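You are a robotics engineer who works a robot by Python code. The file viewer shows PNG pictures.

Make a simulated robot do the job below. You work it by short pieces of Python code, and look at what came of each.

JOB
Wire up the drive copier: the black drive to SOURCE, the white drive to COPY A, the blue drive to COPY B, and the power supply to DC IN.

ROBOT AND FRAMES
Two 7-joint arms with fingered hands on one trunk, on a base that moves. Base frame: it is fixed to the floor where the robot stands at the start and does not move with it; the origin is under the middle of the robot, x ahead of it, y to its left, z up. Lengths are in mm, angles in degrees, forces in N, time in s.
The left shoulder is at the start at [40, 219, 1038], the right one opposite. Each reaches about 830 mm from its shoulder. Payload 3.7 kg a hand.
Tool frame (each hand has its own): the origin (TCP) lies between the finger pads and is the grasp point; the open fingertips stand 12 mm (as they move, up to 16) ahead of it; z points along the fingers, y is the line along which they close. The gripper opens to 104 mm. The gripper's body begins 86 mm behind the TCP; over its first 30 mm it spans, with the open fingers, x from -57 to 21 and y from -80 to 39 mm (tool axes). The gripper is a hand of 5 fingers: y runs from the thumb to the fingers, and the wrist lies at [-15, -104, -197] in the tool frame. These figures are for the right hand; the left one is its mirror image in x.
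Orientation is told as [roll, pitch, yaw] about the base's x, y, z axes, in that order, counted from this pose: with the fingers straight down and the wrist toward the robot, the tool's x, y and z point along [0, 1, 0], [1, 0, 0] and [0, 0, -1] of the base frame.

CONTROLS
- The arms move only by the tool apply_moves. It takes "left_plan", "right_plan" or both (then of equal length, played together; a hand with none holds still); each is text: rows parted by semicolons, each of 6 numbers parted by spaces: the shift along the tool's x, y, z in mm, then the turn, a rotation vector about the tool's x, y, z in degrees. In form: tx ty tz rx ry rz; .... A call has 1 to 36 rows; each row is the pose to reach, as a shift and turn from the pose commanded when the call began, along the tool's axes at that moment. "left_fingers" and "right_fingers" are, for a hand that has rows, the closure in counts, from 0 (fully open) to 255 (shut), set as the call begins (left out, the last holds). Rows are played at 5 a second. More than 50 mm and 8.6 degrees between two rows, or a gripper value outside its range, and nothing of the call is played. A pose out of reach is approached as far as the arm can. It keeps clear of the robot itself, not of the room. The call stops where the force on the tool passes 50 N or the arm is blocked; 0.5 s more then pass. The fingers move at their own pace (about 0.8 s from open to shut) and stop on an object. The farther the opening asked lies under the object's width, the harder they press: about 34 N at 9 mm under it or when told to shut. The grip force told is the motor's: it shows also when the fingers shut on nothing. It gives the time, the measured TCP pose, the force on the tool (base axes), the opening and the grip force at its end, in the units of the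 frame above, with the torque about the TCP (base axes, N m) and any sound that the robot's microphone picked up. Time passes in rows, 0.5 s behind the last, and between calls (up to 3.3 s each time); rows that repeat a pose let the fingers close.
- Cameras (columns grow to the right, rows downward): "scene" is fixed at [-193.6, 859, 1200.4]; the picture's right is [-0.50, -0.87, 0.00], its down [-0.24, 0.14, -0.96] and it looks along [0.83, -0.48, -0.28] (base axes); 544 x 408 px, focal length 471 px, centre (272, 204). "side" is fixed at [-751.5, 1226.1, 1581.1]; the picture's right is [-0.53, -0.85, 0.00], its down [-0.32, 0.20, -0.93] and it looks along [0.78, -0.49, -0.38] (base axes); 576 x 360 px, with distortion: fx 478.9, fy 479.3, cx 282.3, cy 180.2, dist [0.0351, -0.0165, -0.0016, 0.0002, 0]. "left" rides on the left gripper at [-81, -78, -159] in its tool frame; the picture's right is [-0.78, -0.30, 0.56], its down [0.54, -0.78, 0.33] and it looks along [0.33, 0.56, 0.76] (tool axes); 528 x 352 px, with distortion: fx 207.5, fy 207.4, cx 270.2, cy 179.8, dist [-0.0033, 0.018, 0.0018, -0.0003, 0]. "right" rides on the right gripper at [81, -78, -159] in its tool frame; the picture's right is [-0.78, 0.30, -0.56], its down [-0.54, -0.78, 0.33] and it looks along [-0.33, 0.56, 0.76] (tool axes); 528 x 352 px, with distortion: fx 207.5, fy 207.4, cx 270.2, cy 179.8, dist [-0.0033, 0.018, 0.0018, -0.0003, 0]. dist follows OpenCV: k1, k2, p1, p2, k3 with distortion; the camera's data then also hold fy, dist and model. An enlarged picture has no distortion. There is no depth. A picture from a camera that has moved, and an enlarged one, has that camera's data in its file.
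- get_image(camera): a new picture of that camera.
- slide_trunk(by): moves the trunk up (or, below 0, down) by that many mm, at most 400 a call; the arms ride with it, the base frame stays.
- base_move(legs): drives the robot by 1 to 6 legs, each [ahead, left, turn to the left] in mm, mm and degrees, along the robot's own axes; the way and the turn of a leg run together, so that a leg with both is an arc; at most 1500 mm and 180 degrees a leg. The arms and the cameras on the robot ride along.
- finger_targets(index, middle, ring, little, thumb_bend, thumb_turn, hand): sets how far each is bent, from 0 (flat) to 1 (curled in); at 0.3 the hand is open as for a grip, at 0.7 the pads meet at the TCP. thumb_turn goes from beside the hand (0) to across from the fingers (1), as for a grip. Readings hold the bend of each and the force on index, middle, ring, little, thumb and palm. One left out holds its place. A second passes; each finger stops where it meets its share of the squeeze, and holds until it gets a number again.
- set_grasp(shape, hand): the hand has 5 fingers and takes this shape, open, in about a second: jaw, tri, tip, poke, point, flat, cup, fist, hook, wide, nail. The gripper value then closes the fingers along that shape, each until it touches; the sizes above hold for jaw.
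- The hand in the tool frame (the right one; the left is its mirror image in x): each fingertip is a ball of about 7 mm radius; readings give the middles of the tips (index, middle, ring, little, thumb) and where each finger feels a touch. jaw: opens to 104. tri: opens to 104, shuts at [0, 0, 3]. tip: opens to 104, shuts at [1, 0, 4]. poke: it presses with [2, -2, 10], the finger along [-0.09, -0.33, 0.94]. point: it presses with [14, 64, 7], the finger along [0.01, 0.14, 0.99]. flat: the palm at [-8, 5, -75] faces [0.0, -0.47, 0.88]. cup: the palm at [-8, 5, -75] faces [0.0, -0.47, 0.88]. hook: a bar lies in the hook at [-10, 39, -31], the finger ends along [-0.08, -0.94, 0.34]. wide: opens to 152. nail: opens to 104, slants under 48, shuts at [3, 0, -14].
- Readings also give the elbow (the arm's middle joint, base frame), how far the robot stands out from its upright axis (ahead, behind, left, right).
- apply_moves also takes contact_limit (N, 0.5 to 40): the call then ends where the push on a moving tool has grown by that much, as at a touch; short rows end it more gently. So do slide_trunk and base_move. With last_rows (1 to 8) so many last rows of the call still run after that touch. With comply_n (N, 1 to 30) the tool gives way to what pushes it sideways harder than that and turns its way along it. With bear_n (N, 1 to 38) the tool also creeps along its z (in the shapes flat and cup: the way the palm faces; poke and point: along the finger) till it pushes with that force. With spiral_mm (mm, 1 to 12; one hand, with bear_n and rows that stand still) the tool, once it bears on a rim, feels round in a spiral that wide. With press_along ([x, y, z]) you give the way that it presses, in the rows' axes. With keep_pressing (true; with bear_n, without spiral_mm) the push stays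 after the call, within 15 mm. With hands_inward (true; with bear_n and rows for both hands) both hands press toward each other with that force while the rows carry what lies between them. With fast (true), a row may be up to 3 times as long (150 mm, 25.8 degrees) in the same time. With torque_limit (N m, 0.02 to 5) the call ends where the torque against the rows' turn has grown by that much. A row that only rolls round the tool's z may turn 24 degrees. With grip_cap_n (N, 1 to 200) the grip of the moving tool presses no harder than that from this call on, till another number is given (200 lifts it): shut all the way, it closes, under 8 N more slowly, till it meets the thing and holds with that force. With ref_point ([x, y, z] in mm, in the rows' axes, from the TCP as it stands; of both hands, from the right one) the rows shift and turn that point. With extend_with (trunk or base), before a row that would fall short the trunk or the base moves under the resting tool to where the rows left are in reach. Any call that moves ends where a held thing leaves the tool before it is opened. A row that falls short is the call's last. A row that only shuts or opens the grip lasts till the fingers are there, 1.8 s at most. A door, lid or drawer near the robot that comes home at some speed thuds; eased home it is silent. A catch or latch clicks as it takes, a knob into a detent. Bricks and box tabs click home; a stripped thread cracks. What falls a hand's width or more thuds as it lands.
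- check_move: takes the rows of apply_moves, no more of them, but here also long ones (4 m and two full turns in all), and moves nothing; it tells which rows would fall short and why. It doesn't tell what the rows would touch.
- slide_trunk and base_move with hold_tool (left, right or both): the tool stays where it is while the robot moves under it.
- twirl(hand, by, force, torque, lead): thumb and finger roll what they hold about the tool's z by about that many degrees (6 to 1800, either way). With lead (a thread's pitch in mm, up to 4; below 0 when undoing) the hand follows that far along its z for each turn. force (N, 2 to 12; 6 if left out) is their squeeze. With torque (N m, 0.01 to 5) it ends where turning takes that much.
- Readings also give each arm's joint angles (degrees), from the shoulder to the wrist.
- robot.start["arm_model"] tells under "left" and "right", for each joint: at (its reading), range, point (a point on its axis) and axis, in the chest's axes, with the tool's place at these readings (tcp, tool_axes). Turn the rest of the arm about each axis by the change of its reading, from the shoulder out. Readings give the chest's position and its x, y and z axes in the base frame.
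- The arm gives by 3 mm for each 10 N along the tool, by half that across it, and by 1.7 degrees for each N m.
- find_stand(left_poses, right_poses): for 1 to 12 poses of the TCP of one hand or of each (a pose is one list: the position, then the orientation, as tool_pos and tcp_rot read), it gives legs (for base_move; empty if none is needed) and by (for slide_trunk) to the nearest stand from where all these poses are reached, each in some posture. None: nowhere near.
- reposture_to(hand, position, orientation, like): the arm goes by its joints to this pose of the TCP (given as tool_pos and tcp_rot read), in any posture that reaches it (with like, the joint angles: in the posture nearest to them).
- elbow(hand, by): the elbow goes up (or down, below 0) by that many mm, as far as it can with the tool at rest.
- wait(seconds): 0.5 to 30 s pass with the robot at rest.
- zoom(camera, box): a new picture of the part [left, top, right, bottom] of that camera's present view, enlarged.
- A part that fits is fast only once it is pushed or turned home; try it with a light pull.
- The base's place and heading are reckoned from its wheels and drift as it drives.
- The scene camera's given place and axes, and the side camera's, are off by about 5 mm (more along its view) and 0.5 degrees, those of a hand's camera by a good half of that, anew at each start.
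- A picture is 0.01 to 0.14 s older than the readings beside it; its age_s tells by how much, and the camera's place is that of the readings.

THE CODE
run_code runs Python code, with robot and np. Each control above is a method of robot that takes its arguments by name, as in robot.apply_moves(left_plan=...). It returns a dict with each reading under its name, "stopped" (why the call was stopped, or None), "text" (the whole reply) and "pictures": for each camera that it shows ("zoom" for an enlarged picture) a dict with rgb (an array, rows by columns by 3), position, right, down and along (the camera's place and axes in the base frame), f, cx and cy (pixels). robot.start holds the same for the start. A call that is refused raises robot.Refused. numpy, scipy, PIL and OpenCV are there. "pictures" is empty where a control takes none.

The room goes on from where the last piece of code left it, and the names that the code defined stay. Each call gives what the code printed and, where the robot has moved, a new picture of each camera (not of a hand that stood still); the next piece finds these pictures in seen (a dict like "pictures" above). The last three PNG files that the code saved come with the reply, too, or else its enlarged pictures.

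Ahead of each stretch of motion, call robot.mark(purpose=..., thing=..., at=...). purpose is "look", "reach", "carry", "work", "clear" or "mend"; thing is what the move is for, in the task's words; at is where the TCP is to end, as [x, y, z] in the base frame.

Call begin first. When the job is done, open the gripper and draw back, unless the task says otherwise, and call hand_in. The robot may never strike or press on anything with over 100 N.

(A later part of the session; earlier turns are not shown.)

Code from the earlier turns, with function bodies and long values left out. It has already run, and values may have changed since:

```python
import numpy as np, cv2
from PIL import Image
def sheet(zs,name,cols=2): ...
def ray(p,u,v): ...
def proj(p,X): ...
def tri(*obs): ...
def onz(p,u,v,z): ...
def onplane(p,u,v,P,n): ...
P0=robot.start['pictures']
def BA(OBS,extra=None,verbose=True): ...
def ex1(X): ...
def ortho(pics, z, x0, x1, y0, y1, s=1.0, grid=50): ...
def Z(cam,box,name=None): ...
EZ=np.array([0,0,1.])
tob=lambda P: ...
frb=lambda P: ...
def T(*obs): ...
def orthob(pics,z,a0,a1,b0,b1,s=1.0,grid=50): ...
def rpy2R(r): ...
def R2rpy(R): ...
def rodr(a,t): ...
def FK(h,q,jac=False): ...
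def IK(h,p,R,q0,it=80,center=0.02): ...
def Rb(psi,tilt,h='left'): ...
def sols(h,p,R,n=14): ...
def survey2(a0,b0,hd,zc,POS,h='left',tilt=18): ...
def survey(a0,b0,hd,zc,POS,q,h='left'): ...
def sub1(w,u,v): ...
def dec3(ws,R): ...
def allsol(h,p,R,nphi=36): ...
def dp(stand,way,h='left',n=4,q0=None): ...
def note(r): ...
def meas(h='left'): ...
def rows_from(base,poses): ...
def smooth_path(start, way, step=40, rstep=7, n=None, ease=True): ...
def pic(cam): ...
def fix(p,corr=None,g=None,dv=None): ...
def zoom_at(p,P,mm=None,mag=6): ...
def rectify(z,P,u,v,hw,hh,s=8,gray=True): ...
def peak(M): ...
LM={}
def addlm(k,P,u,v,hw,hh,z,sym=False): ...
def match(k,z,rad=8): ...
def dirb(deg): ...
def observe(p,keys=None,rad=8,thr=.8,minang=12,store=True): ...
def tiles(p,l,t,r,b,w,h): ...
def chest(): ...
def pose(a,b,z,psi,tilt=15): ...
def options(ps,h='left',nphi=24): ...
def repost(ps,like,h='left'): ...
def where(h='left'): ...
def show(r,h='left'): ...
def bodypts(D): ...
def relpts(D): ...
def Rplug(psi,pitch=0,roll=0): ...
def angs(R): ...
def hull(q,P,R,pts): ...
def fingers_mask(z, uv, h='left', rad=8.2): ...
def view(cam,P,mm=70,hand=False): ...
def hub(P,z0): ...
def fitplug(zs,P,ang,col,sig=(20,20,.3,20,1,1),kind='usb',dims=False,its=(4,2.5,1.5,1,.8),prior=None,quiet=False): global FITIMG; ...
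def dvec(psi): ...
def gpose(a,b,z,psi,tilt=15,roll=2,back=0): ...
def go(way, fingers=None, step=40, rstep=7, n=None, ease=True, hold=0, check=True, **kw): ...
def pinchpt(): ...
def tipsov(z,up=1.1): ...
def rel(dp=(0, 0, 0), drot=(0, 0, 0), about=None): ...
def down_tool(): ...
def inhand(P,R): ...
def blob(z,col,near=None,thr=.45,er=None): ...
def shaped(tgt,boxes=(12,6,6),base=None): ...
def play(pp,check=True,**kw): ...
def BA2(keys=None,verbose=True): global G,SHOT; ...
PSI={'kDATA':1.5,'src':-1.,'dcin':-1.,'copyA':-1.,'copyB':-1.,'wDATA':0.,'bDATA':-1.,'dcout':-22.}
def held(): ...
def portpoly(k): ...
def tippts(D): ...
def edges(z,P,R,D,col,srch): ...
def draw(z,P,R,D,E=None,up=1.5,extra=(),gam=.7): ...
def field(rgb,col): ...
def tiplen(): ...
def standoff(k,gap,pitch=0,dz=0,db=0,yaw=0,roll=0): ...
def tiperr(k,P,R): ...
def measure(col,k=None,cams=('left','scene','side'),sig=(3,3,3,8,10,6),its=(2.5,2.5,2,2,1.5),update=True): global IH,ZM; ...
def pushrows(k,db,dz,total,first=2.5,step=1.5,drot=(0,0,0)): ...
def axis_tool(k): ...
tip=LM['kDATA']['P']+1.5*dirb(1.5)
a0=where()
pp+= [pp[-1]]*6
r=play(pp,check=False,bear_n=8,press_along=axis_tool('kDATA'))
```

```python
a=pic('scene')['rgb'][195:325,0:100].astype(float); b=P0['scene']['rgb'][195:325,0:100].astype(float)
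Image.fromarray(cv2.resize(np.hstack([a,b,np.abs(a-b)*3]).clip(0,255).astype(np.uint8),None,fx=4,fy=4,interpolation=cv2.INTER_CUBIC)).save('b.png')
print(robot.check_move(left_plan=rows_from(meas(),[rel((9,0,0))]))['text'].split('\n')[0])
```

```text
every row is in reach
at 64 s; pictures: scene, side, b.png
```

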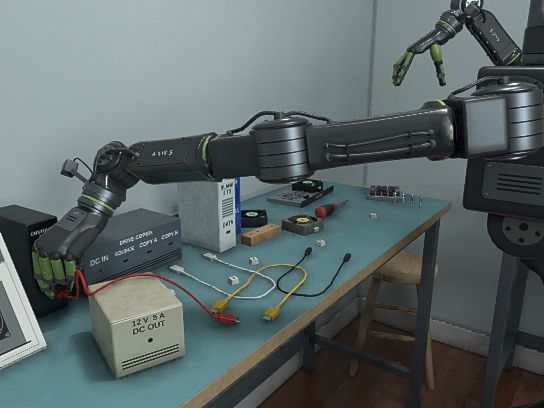

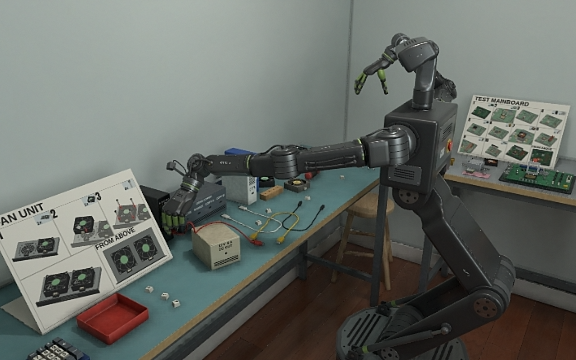

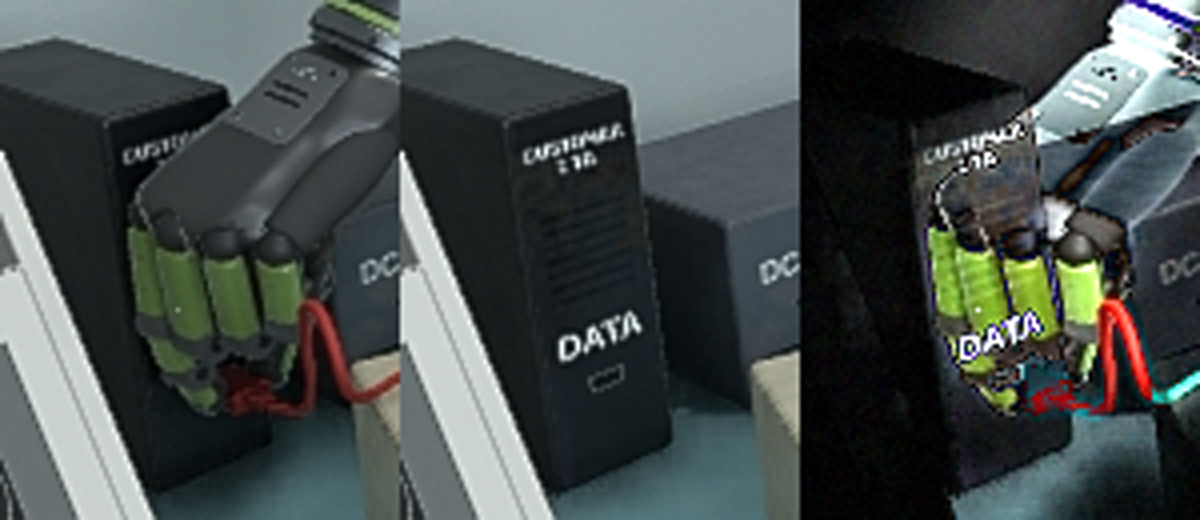

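```python
a0=where()
r=play([meas()]*7,check=False,bear_n=14,press_along=axis_tool('kDATA'),grip_cap_n=30,left_fingers=255); print(where()-a0)
P,R=measure('red','kDATA',cams=('scene','left','side'))
```

```text
t 66.3 stopped None | a b z psi tilt roll [874.8 483.4 852.2   5.3   7.6   1.8] F [-9.5  0.1  1.3] T [0.06, 0.03, -0.07]
  gap 9.1 grip 30.3 [28.6, 0.0, 0.1, 0.0, 28.5, 0.0] tips [-1.3, 10.7, 3.6] [0.1, -13.9, 2.4] q [81.0, 31.8, -88.3, 19.4, 51.1, -71.3, 92.2] elbow [ 569.4  274.4 1087.8]
  >> ["left joints allow a turn about the tool's z of: [80.0, 0.0]", 'heard: snap']
[ 9.1  0.5 -1.   0.  -0.  -0.1]
plug [877.16, 485.3, 846.55, 13.41, 7.11, -1.7] sd [1.1, 0.74, 0.69, 2.54, 1.59, 1.85] n [66, 7, 66] off [0.0, -0.8, 0.7, 0.2]
inhand [-1.8  1.5  6. ] was [-3.3  1.3  8.1] turned [9.5 6.4 1.1]
tip vs port (ahead,left,up,yaw,pitch,roll) [10.69, 5.1, 3.9, 11.91, 7.11, -1.7]
at 66 s; pictures: scene, left, side, a.png
```

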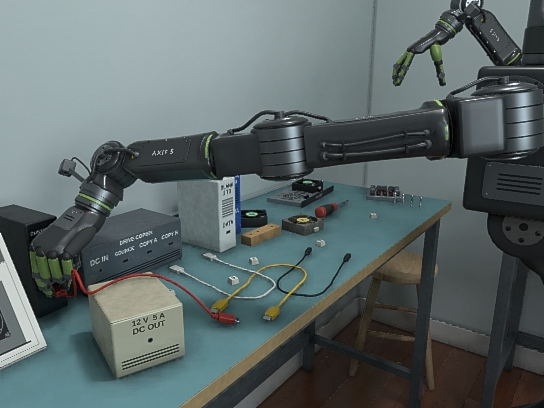

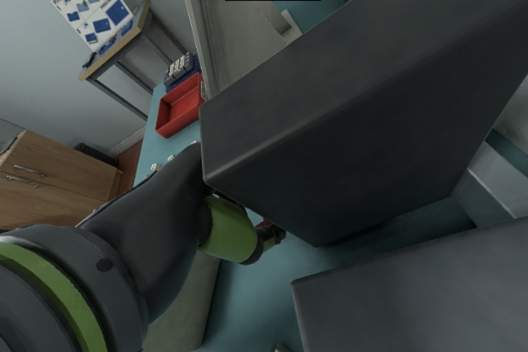

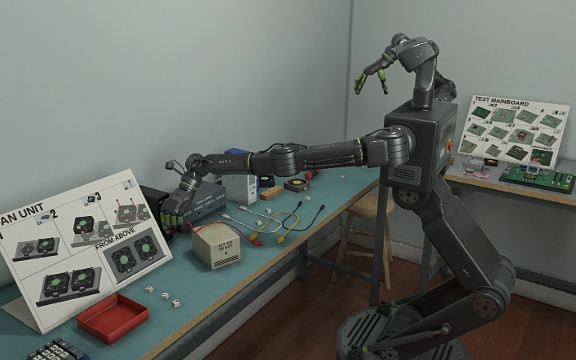

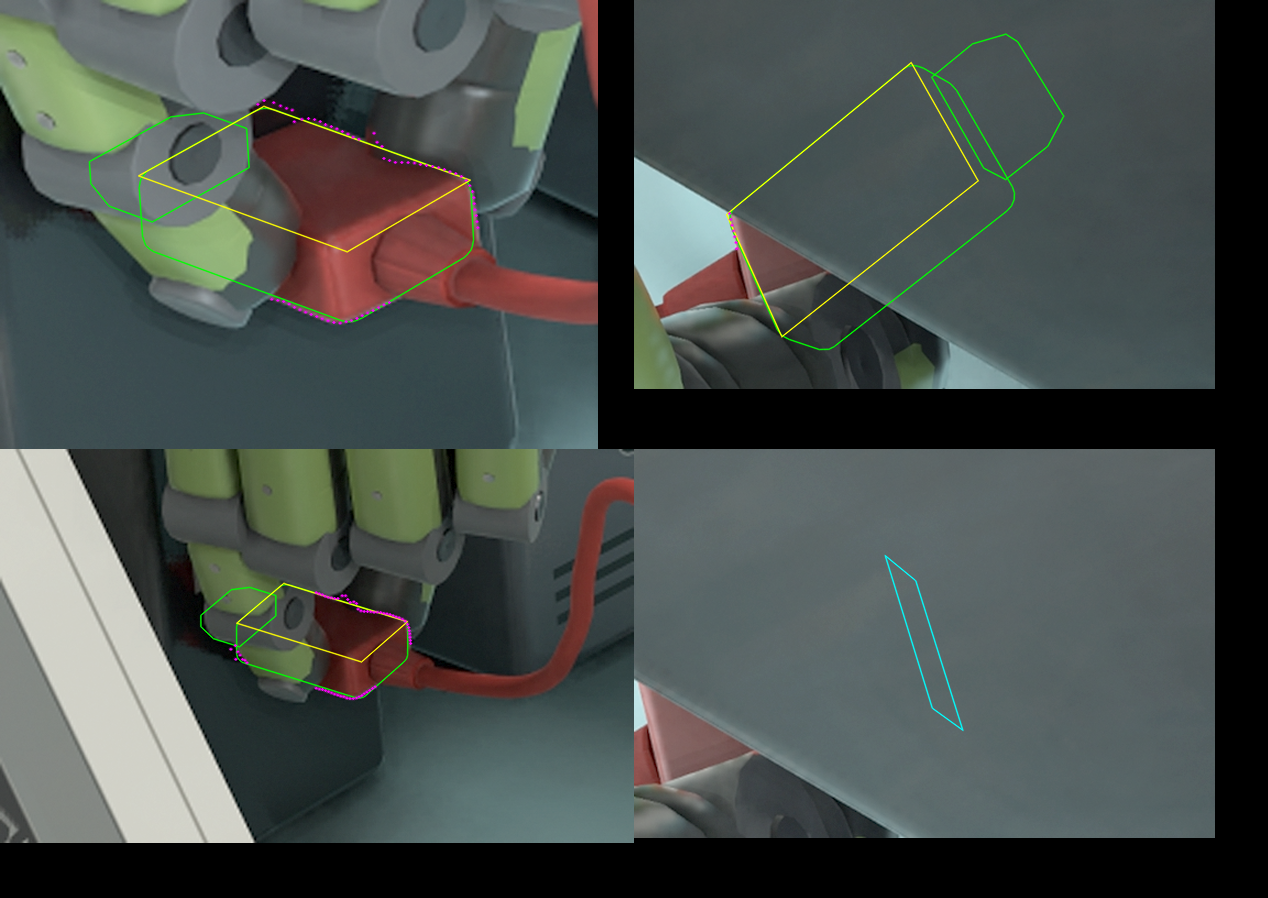

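```python
robot.mark(purpose='clear',thing='red plug in the black drive',at=[float(v) for v in frb([760,420,990])])
w=where()
pp=[rel((-1.5,0,0)),rel((-2,0,0)),rel((-3,0,1))]
pp+=smooth_path(pp[-1],[rel((-10,0,35)),pose(w[0]-35,w[1]-10,960,-5,10),pose(740,400,990,-55,10)],step=32)
r=play(pp,left_fingers=180)
Pk=LM['kDATA']['P']-13*dirb(1.5)
zs=[view('scene',Pk,70),view('side',Pk,80),view('scene',frb([630,345,815]),110),view('left',frb([630,345,815]),110)]
sheet([z for z in zs if z is not None],'a.png')
```

```text
t 70.0 stopped None | a b z psi tilt roll [742.6 400.7 989.4 -55.2  10.1   0.4] F [-0.3 -0.4  0.1] T [-0.01, 0.04, -0.01]
  gap 31.3 grip 0.1 [0.0, 0.1, 0.0, 0.0, 0.0, 0.0] tips [0.0, 23.2, 4.0] [0.3, -25.0, 1.4] q [88.9, 83.4, -79.6, 99.2, 68.5, -67.8, 54.3] elbow [ 340.9  428.1 1137.3]
  >> ["left joints allow a turn about the tool's z of: [120.0, -130.0]"]
at 70 s; pictures: scene, left, side, a.png
```

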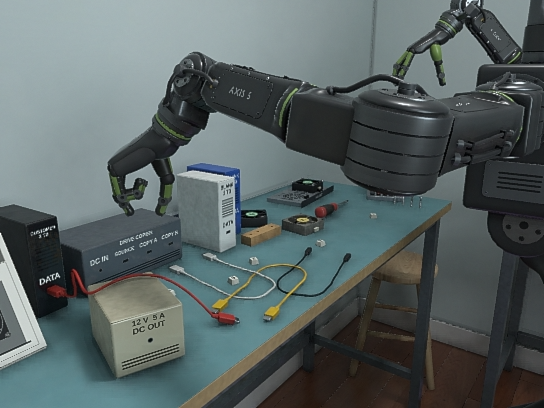

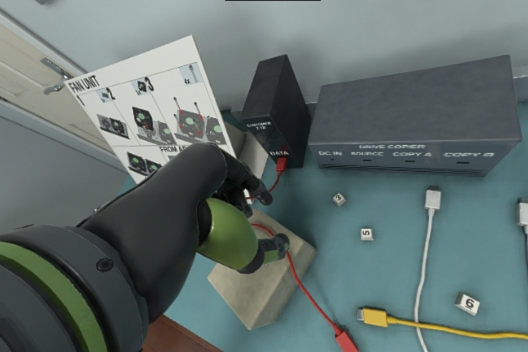

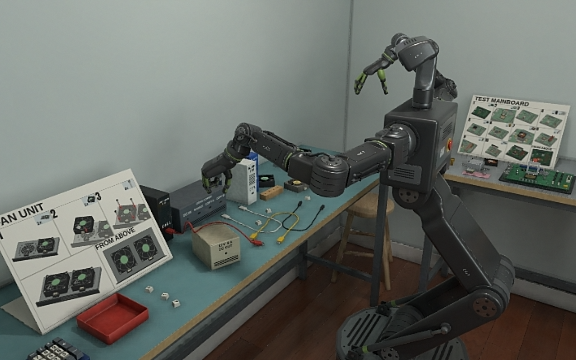

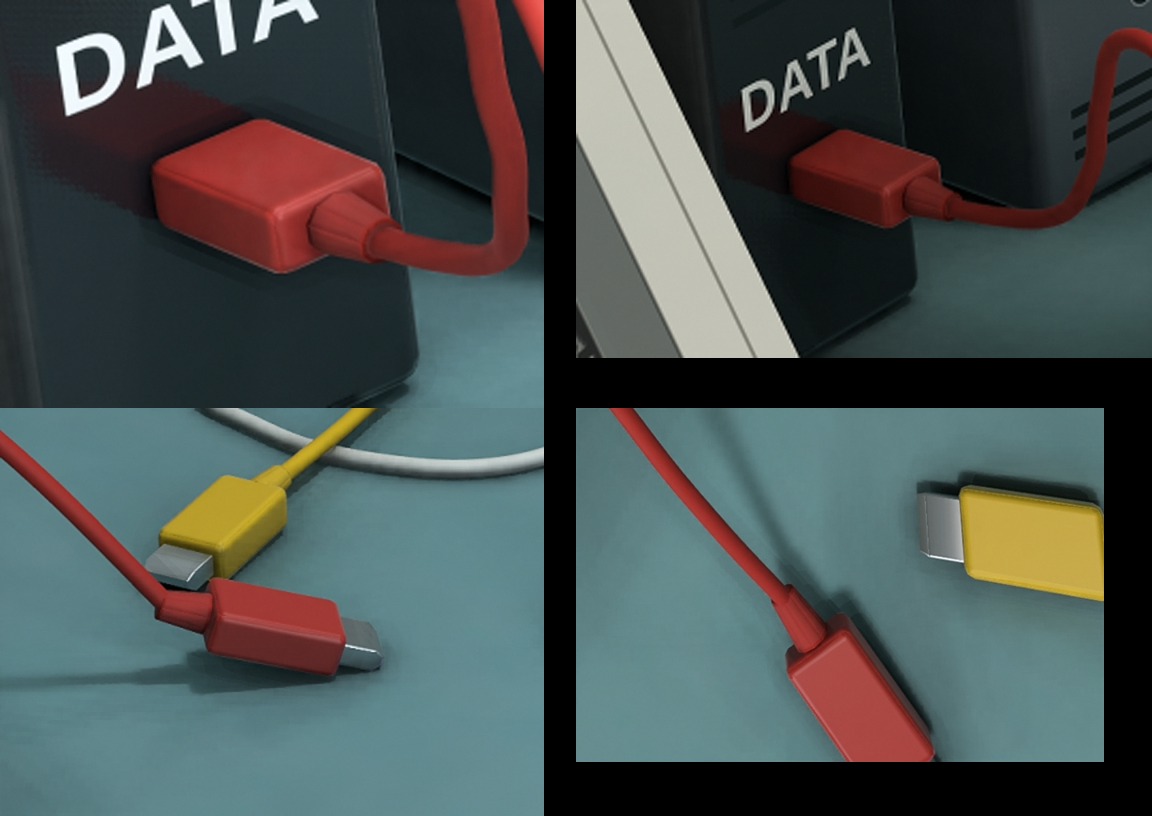

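```python
lf=pic('left'); print(observe(lf,['dcin','src','copyA','copyB','key3','key5','key6','key2','wDATA'],rad=5,thr=.78))
BA2()
Pg,e=T((zs[2],275,625-408),(zs[3],862-576,705-408)); print(tob(Pg),e)
zz=[zs[2],zs[3],view('side',Pg,80)]; zz[0]['off']=.3; zz[1]['off']=.3; zz[2]['sg']=1.
P,R,D=fitplug(zz,Pg,[-135,-10,0],'red',sig=(5,5,5,20,20,20),its=(4,3,2.5,2,2,1.5)); sheet(FITIMG,'a.png')
```

```text
{'dcin': (0.95, np.float64(-0.3), np.float64(-4.0)), 'src': (0.95, np.float64(-0.8), np.float64(-4.1)), 'copyA': (0.95, np.float64(-1.5), np.float64(-4.2)), 'copyB': (0.95, np.float64(-2.2), np.float64(-4.2)), 'key3': (0.96, np.float64(-1.2), np.float64(-2.3)), 'key5': (0.96, np.float64(-0.9), np.float64(-3.0)), 'key6': (0.88, np.float64(-1.0), np.float64(-2.0))}
G [-0.77, -1.29, -0.61] {'scene': [0.82, -1.17, 6.36, 0.01, 0.6, 0.04], 'side': [0.22, 1.0, 0.23, 0.15, -0.04, 0.09], 'left': [1.26, -0.22, -3.07, 0.08, 0.14, 0.11], 'right': [-1.35, 1.19, -2.65, -0.37, 0.07, -0.3]}
{'copyB': ([887.4, 221.1, 845.2], 0.2), 'copyA': ([888.4, 278.1, 845.2], 0.2), 'src': ([889.3, 335.0, 845.2], 0.1), 'dcin': ([890.2, 389.9, 845.2], 0.1), 'kDATA': ([889.2, 484.9, 845.2], 0.0), 'wDATA': ([836.2, 94.2, 845.3], 0.1), 'dcout': ([638.0, 492.6, 845.2], 0.1), 'bDATA': ([884.1, 15.5, 845.3], 0.1), 'key6': ([719.5, 217.8, 810.7], 0.1), 'key2': ([746.0, 119.4, 810.7], 0.1), 'key9': ([683.1, -57.2, 810.7], 0.1), 'key8': ([667.5, -328.6, 810.6], 0.1), 'h1': ([824.2, 27.8, 822.4], 0.1), 'h4': ([818.1, -49.8, 822.3], 0.2), 'fanU': ([961.2, -447.0, 838.7], 0.2), 'key3': ([834.0, 376.0, 810.8], 0.1), 'key5': ([781.0, 327.1, 810.9], 0.0)}
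[634.3 340.9 809. ] [0.7, 0.7]
plug [634.4, 341.83, 809.4, -135.05, -15.79, 2.17] sd [0.24, 0.25, 0.36, 0.24, 0.61, 0.91] n [120, 93, 121] off [-0.3, -0.7, 1.2, 0.3]
at 70 s; pictures: a.png
```

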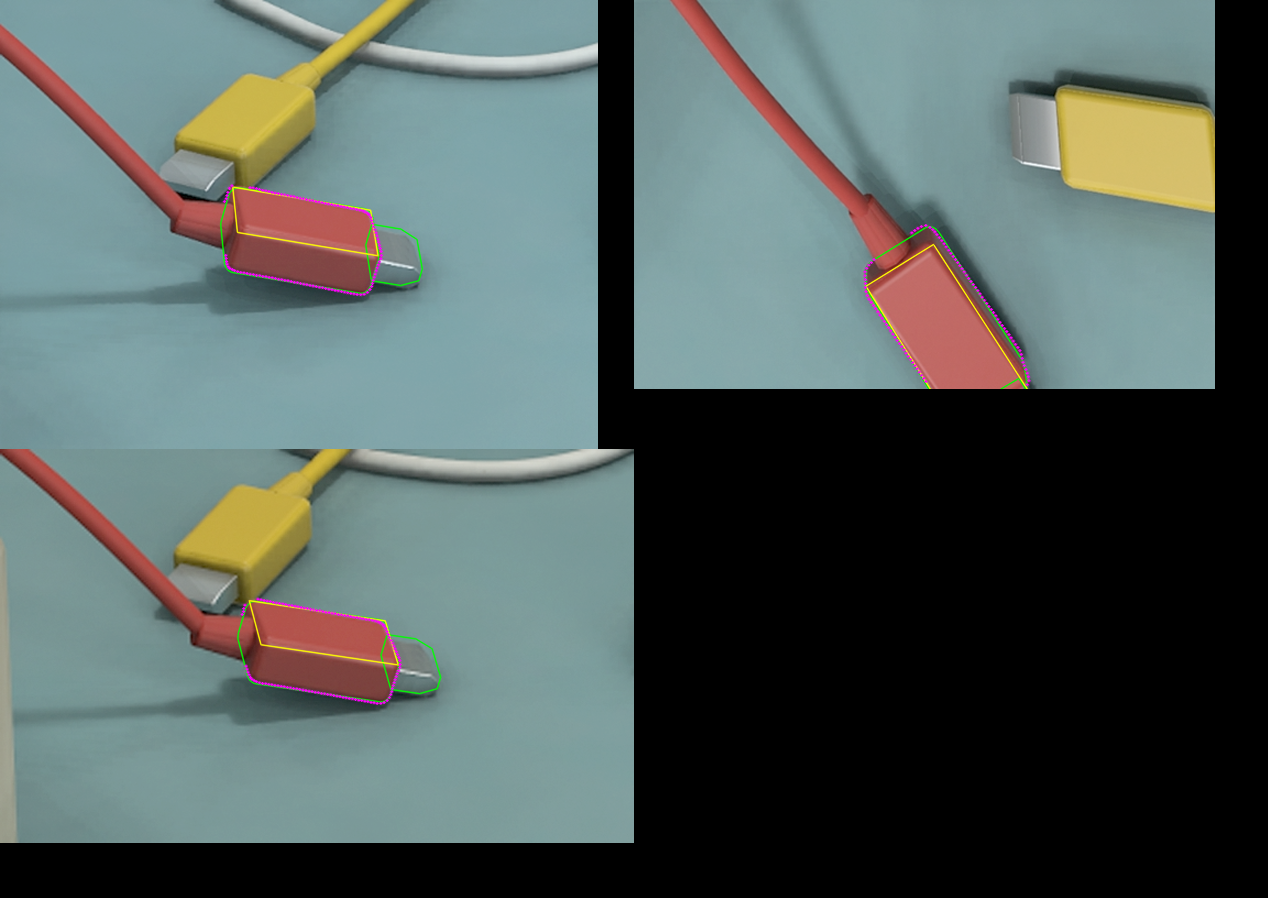

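```python
ZT=800.3
PT=np.array([-0.3,-1.0,3.2])
def grasp_for(P,R,reltilt=15,back=2.5,up=0.,lift=0.):
    Rt=R@(Rb(0,reltilt)); c=P-back*R[:,0]+up*R[:,2]+lift*EZ
    return c-Rt@PT,Rt
TP,TR=P,Rplug(-135,-15.8,0)
robot.mark(purpose='reach',thing='red lead, second plug (for SOURCE)',at=[float(v) for v in grasp_for(TP,TR)[0]])
r=go([pose(668,345,945,-108,3),grasp_for(TP,TR,lift=60),grasp_for(TP,TR,lift=20)],step=26,fingers=186); print(pinchpt())
zz=[view('left',TP,60,True),view('scene',TP,70,True)]; zz[1]['off']=.5
P,R,D=fitplug(zz,TP,angs(TR),'red',sig=(5,5,5,5,5,5),its=(2.5,2,2,1.5)); sheet(FITIMG,'a.png')
```

```text
t 73.8 stopped None | a b z psi tilt roll [ 637.6  339.4  833.9 -134.9   -0.7    0.1] F [0.3 0.9 0.3] T [-0.02, -0.02, 0.01]
  gap 28.5 grip 0.1 [0.0, 0.0, 0.0, 0.1, 0.1, 0.1] tips [0.3, 20.3, 3.9] [-0.3, -21.9, 3.4] q [73.2, 92.0, -91.6, 99.8, 118.8, -45.7, -56.5] elbow [ 291.8  428.7 1124.1]
  >> ["left joints allow a turn about the tool's z of: [150.0, -180.0]"]
(array([652.2, 325.4, 830. ]), array([621.9, 354.7, 830.5]))
plug [635.74, 340.28, 809.24, -133.28, -18.39, 0.46] sd [0.32, 0.08, 0.52, 0.44, 0.86, 1.47] n [78, 92] off [0.9, 0.9]
at 74 s; pictures: scene, left, side, a.png
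```

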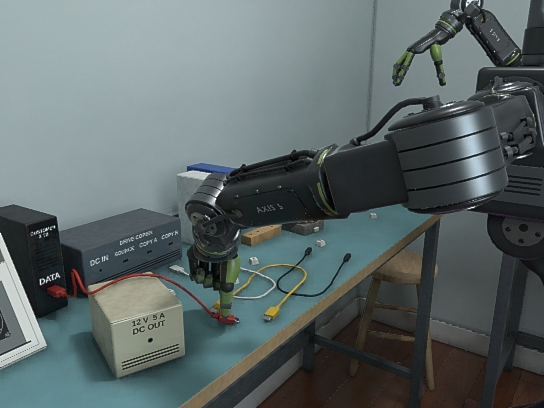

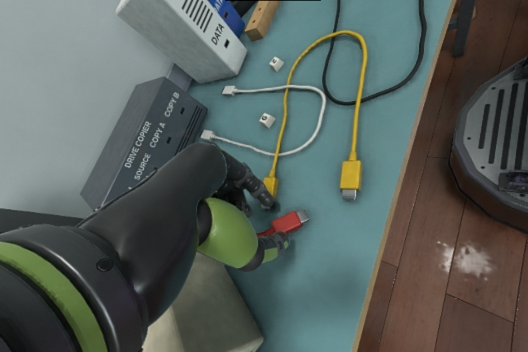

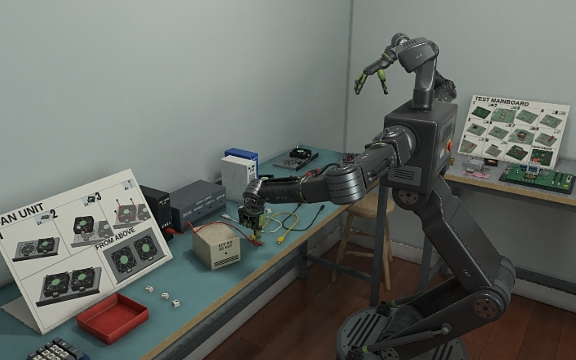

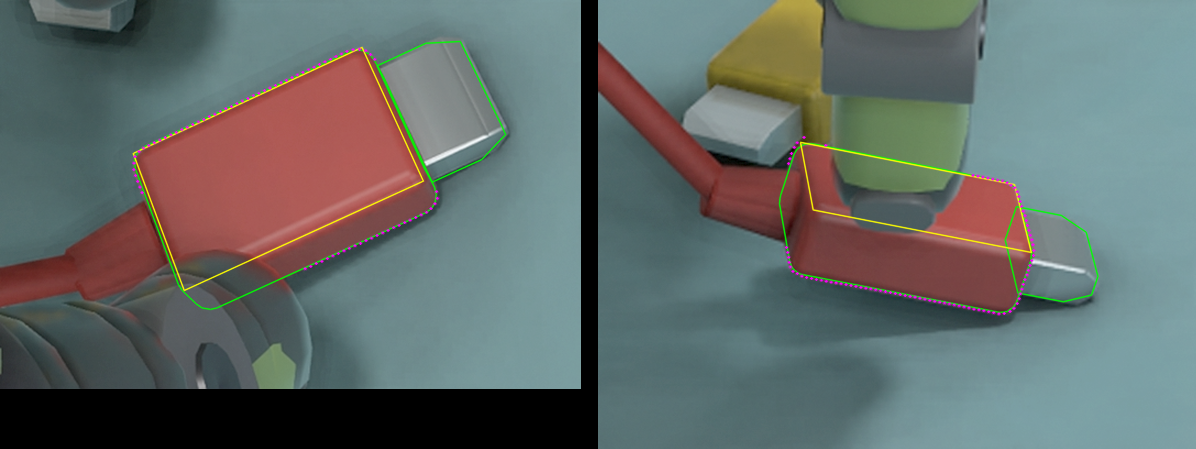

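```python
TP,TR=frb([635.6,340.4,809.4]),Rplug(-134,-16.5,0)
r=go([grasp_for(TP,TR,back=3,up=.3)],step=5,ease=False,contact_limit=3); print(pinchpt())
def close(cap=8,n=2,**kw):
    r=note(robot.apply_moves(left_plan='; '.join(['0 0 0 0 0 0']*n),left_fingers=255,grip_cap_n=cap,**kw)); show(r); print(pinchpt(),[l for l in r['text'].split('\n') if l.startswith('left_touch')]); return r
r=close(8)
IH=inhand(TP,TR)
P,R=measure('red',cams=('left','scene'))
```

```text
t 75.3 stopped None | a b z psi tilt roll [ 636.9  342.   814.3 -134.    -1.2    0.2] F [ 0.5 -0.  -0.4] T [-0.01, 0.02, -0.01]
  gap 28.5 grip 0.1 [0.0, 0.1, 0.0, 0.0, 0.0, 0.1] tips [0.3, 20.3, 3.9] [-0.3, -21.9, 3.4] q [71.1, 91.3, -93.3, 99.0, 119.7, -41.6, -58.4] elbow [ 297.4  433.1 1124.8]
  >> ["left joints allow a turn about the tool's z of: [150.0, -20.0]"]
(array([651.7, 328.1, 810.5]), array([621. , 357. , 810.8]))
t 77.0 stopped None | a b z psi tilt roll [ 636.8  342.2  814.3 -133.9   -1.1    0.1] F [ 0.3  0.6 -0.2] T [-0.0, 0.02, -0.04]
  gap 12.2 grip 8.0 [7.6, 0.0, 0.1, 0.0, 7.6, 0.0] tips [-1.1, 10.7, 4.2] [0.4, -16.3, 2.9] q [71.1, 91.3, -93.3, 99.0, 119.6, -41.6, -58.4] elbow [ 297.4  433.1 1124.8]
  >> ["left joints allow a turn about the tool's z of: [150.0, -20.0]"]
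(array([643.8, 334.1, 810.1]), array([625.3, 353.8, 811.4])) ['left_touch: [[-1.0, 5.8, 3.3], -, -, -, [0.0, -11.1, 3.0]]']
plug [633.47, 343.1, 810.58, -134.15, -18.96, 3.63] sd [0.31, 0.08, 0.43, 0.52, 1.02, 2.13] n [57, 59] off [1.1, 0.7]
inhand [-1.7 -3.   3.7] was [-2.2  0.4  4.9] turned [-0.1 -2.5  3.6]
at 77 s; pictures: scene, left, side, a.png
```

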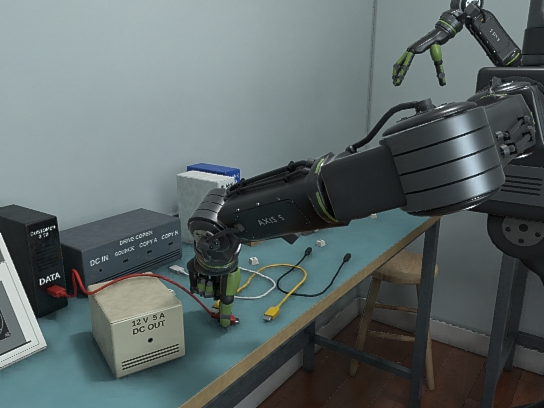

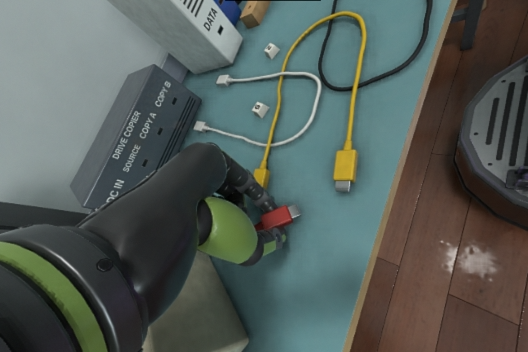

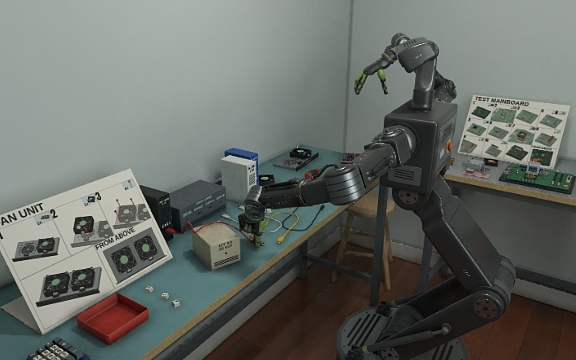

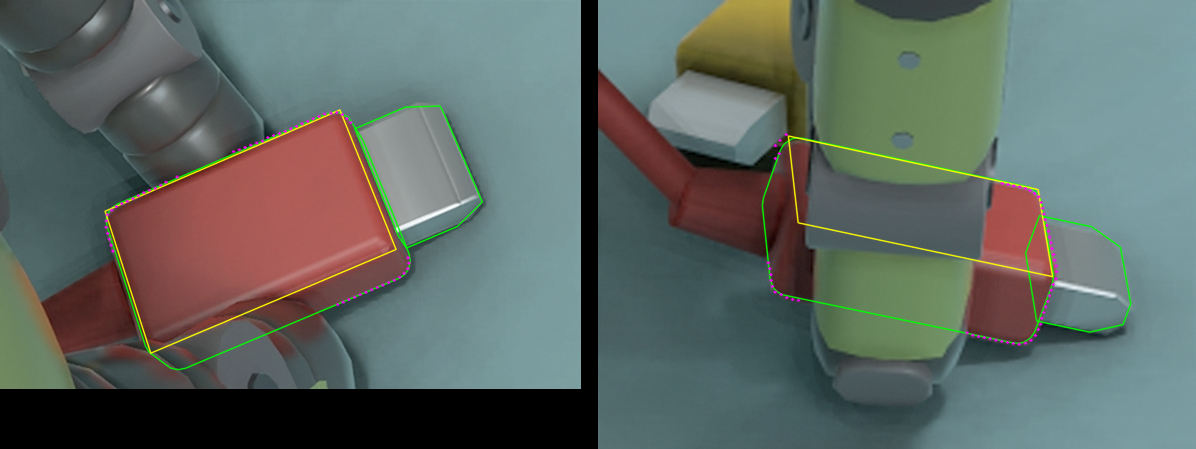

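```python
so=standoff('src',10)
robot.mark(purpose='carry',thing='red lead, second plug to SOURCE',at=[float(v) for v in so[0]])
r=go([rel((0,0,18)),pose(655,312,885,-105,8),pose(735,288,925,-55,15),pose(815,318,900,-12,18),standoff('src',16,dz=10),so],step=24,rstep=6.5,fingers=255,grip_cap_n=25)
P,R=measure('red','src')
```

```text
t 82.3 stopped None | a b z psi tilt roll [855.1 339.8 847.5  -0.6  17.8  -3.2] F [ 0.4 -0.5 -0.1] T [0.01, 0.03, 0.02]
  gap 10.2 grip 25.1 [23.0, 0.0, 0.0, 0.1, 22.9, 0.0] tips [-1.1, 10.7, 4.2] [-0.9, -14.9, 1.5] q [73.7, 48.8, -80.9, 75.7, 42.8, -85.3, 123.4] elbow [ 504.5  346.3 1069.4]
  >> ["left joints allow a turn about the tool's z of: [90.0, -60.0]"]
plug [858.4, 338.81, 844.85, -1.59, 2.03, 0.6] sd [0.12, 0.16, 0.38, 0.48, 1.14, 1.7] n [44, 21, 22] off [-0.0, -0.1, -0.2, 0.3]
inhand [-2.3 -0.8  3.6] was [-1.7 -3.   3.7] turned [-0.7  2.1  0.2]
tip vs port (ahead,left,up,yaw,pitch,roll) [-8.3, 3.04, 0.42, -0.59, 2.03, 0.6]
at 82 s; pictures: scene, left, side, a.png
```

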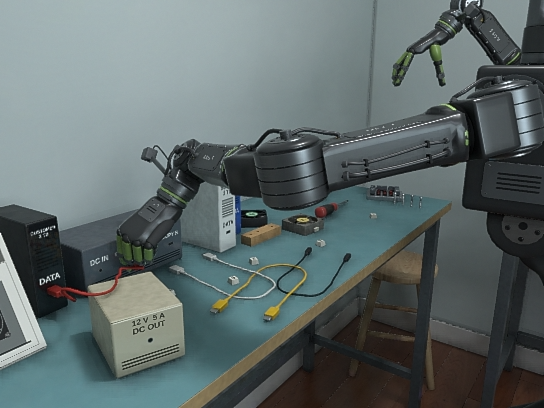

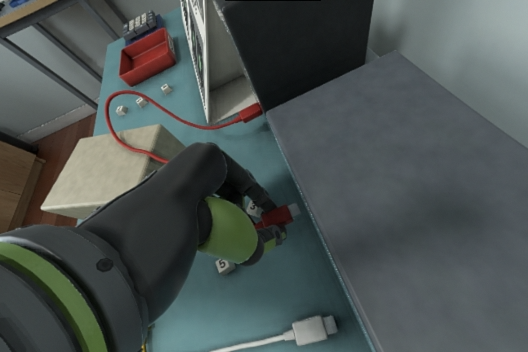

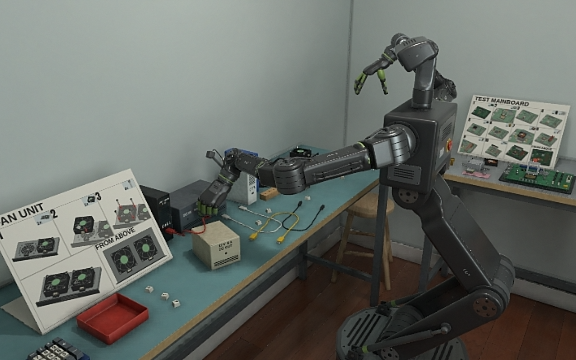

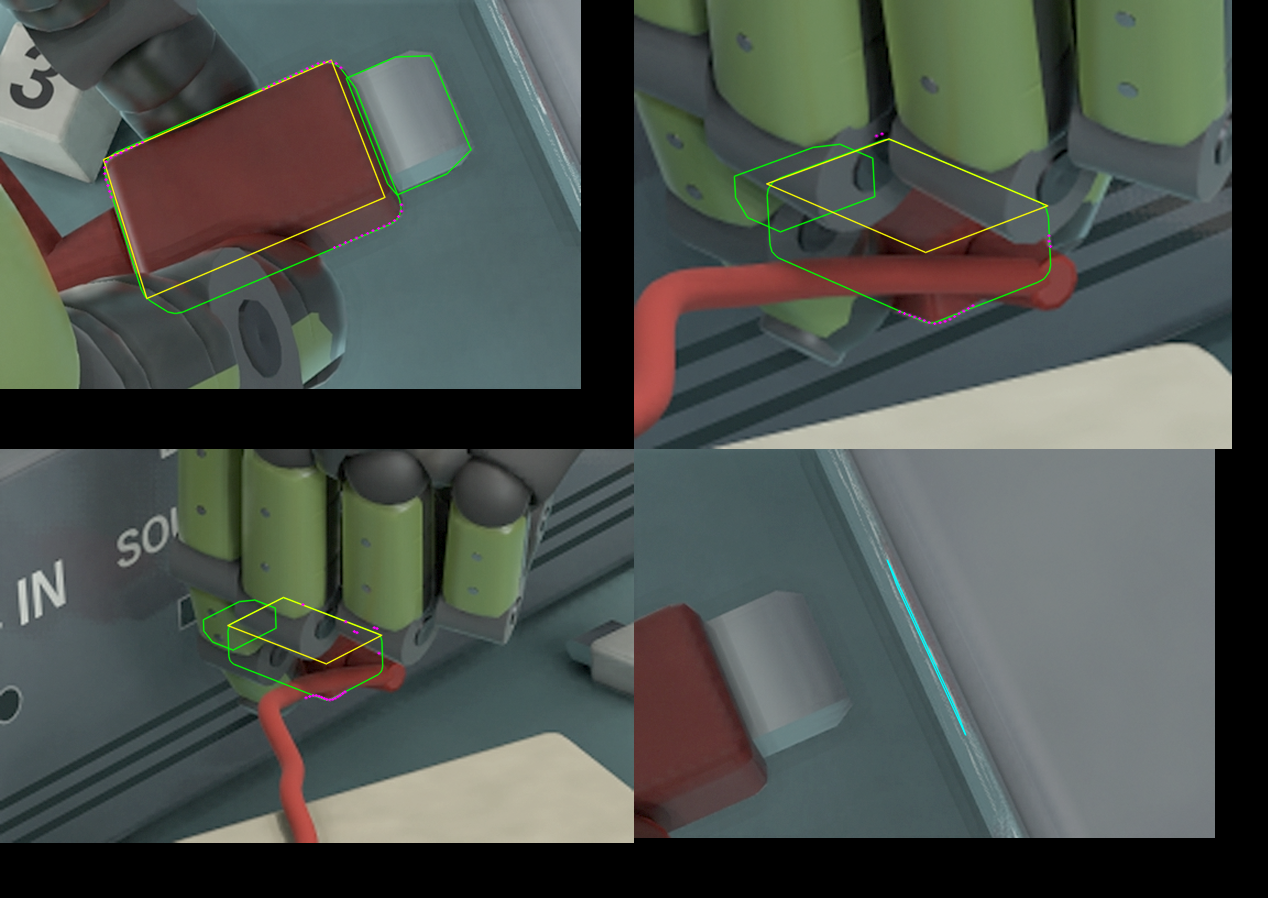

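```python
def insert(k,err,yawfix=1.5,limit=5,force=14):
    gap=-err[0]; p0=meas()[0]; f=dirb(PSI[k])
    robot.mark(purpose='work',thing='push the plug into '+NAME[k],at=[float(v) for v in p0+f*(gap+9)])
    first=max(1.5,gap-4.5)
    pp=pushrows(k,-err[1],-err[2],gap+10,first=first,drot=np.array([0,0,yawfix-err[3]])+tob(dirb(PSI[k]+90))*err[4]*.7)
    r=play(pp,contact_limit=limit); d=(meas()[0]-p0)@f-gap; print('depth by travel %.1f'%d)
    if d<2.0: print('NOT ENTERED'); return False
    r=play([meas()]*7,check=False,bear_n=force,press_along=axis_tool(k),grip_cap_n=30,left_fingers=255); print('depth by travel %.1f'%((meas()[0]-p0)@f-gap))
    return 'snap' in r['text']
NAME={'src':'SOURCE','copyA':'COPY A','copyB':'COPY B','dcin':'DC IN','wDATA':'the white drive','bDATA':'the blue drive','dcout':'the power supply DC OUT','kDATA':'the black drive'}
ok=insert('src',[-8.3,3.0,0.3,-.6,1.5,0]); print(ok)
Ph,Rh=held(); sheet([view(c,Ph,70) for c in('left','scene','side')],'a.png')
```

```text
t 84.6 stopped stopped in row 9 (left hand): the force on the tool changed by as much as was asked; the commanded pose now lies on the row's line, as far along as the tool got | a b z psi tilt roll [865.1 336.7 846.8   1.7  16.8  -3. ] F [-3.   1.3 -0.7] T [-0.02, -0.01, -0.01]
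  gap 8.6 grip 25.3 [23.1, 0.1, 0.0, 0.0, 23.1, 0.0] tips [-1.1, 10.7, 4.2] [0.9, -14.4, 2.1] q [74.3, 45.1, -80.6, 70.5, 42.8, -86.8, 123.1] elbow [ 517.9  331.5 1068.1]
  >> ["left joints allow a turn about the tool's z of: [90.0, -50.0]", "stopped in row 9 (left hand): the force on the tool changed by as much as was asked; the commanded pose now lies on the row's line, as far along as the tool got"]
depth by travel 1.8
NOT ENTERED
False
at 85 s; pictures: scene, left, side, a.png
```

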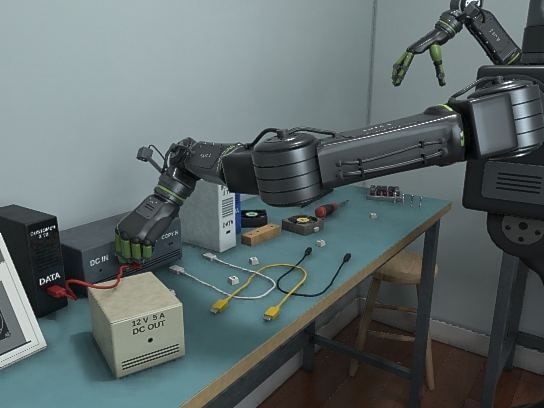

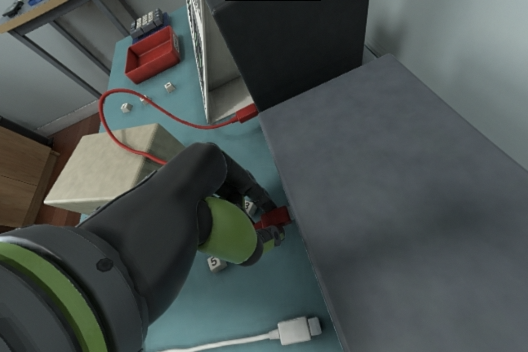

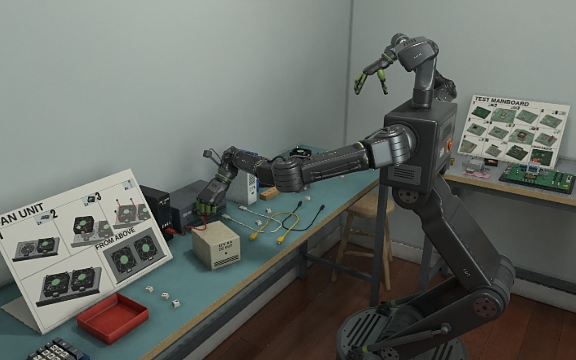

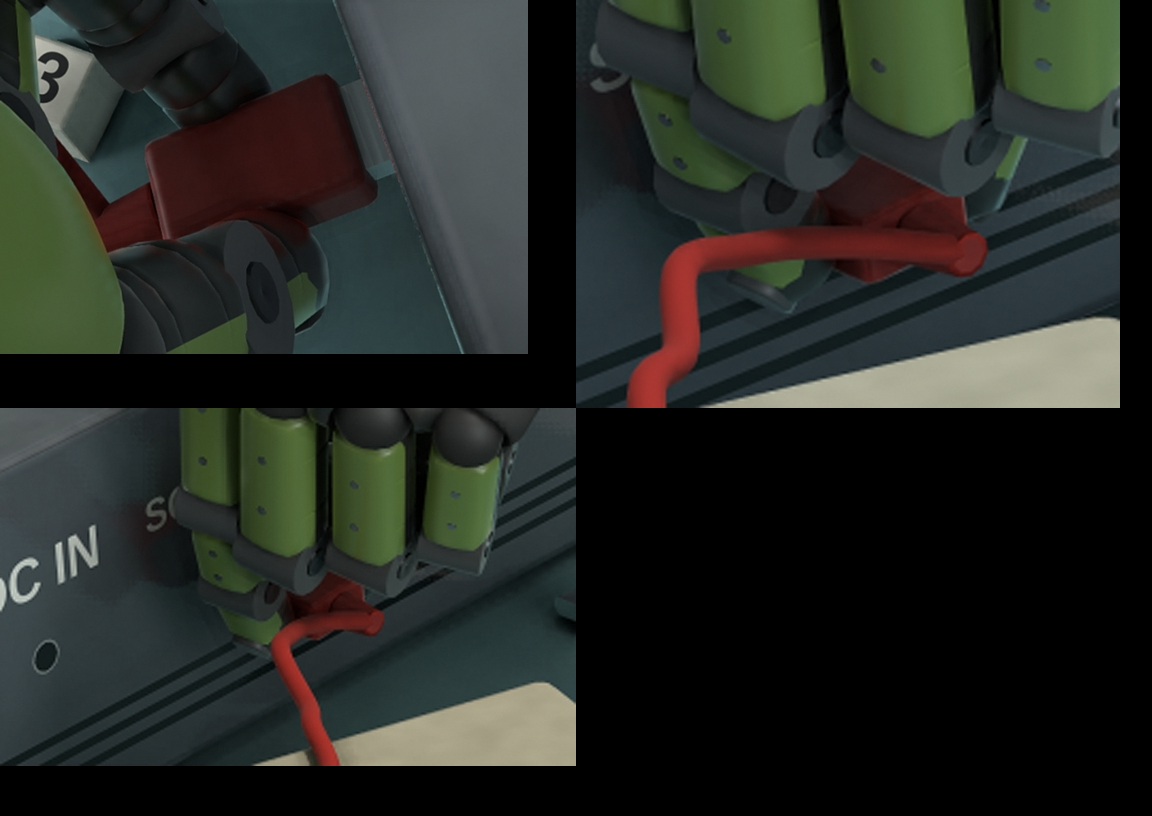

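```python
P,R=measure('red','src',cams=('left','scene'),sig=(2,2,1,8,5,4))
```

```text
plug [867.84, 336.76, 843.19, -0.07, 0.48, 1.77] sd [0.13, 0.16, 0.38, 0.45, 0.86, 2.32] n [43, 46] off [-0.0, 0.1]
inhand [-1.6  0.2  4.2] was [-2.3 -0.8  3.6] turned [-0.7 -0.5  1. ]
tip vs port (ahead,left,up,yaw,pitch,roll) [1.19, 1.76, -1.85, 0.93, 0.48, 1.77]
at 85 s; pictures: a.png
```

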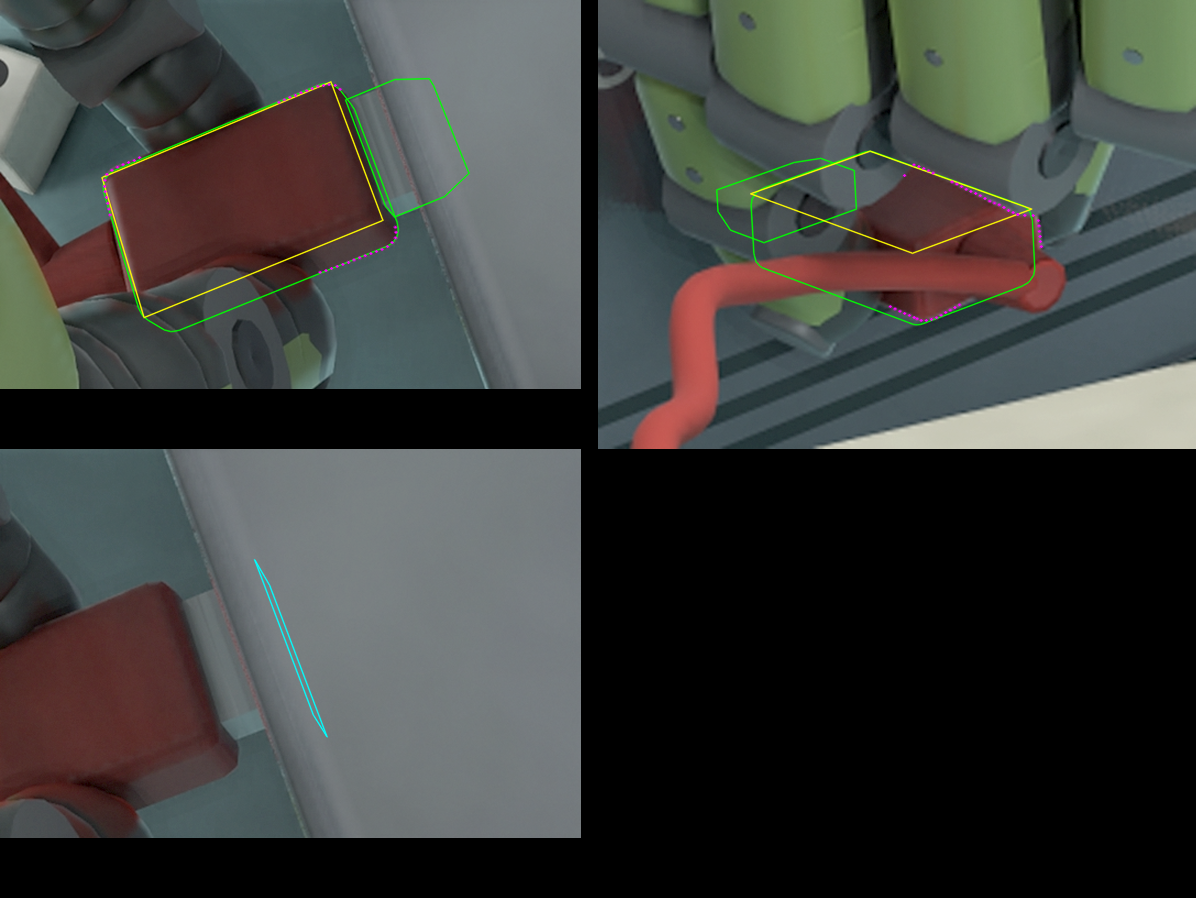

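```python
f=tob(dirb(-1)); l=tob(dirb(89)); p0=meas()[0]; w0=where()
pp=[rel(-1.8*f-.6*l+[0,0,.5]),rel(-1.8*f-1.3*l+[0,0,1.1])]+[rel(d*f-1.3*l+[0,0,1.1]) for d in np.arange(-.3,9,1.5)]
r=play(pp,contact_limit=6); print(where()-w0)
P,R=measure('red','src',cams=('left','scene'),sig=(2,2,1,8,5,4))
```

```text
t 86.6 stopped stopped in row 7 (left hand): the force on the tool changed by as much as was asked; the commanded pose now lies on the row's line, as far along as the tool got | a b z psi tilt roll [865.2 335.3 847.9   1.9  16.5  -2.9] F [-3.   2.5  0.2] T [0.02, 0.01, 0.04]
  gap 8.3 grip 25.3 [24.2, 0.0, 0.0, 0.0, 22.4, 0.0] tips [-1.1, 10.7, 4.2] [0.9, -14.4, 2.1] q [74.3, 44.6, -80.4, 70.2, 42.7, -87.4, 123.0] elbow [ 521.2  331.1 1066.1]
  >> ["left joints allow a turn about the tool's z of: [90.0, -50.0]", "stopped in row 7 (left hand): the force on the tool changed by as much as was asked; the commanded pose now lies on the row's line, as far along as the tool got"]
[ 0.1 -1.3  1.1  0.2 -0.3  0.1]
plug [868.83, 335.02, 843.42, 0.06, 0.11, 2.41] sd [0.14, 0.18, 0.51, 0.82, 2.29, 1.64] n [47, 43] off [-0.1, 0.0]
inhand [-2.2 -0.2  5.3] was [-1.6  0.2  4.2] turned [-0.1 -0.1  0.6]
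tip vs port (ahead,left,up,yaw,pitch,roll) [2.21, 0.08, -1.76, 1.06, 0.11, 2.41]
at 87 s; pictures: scene, side, a.png
```

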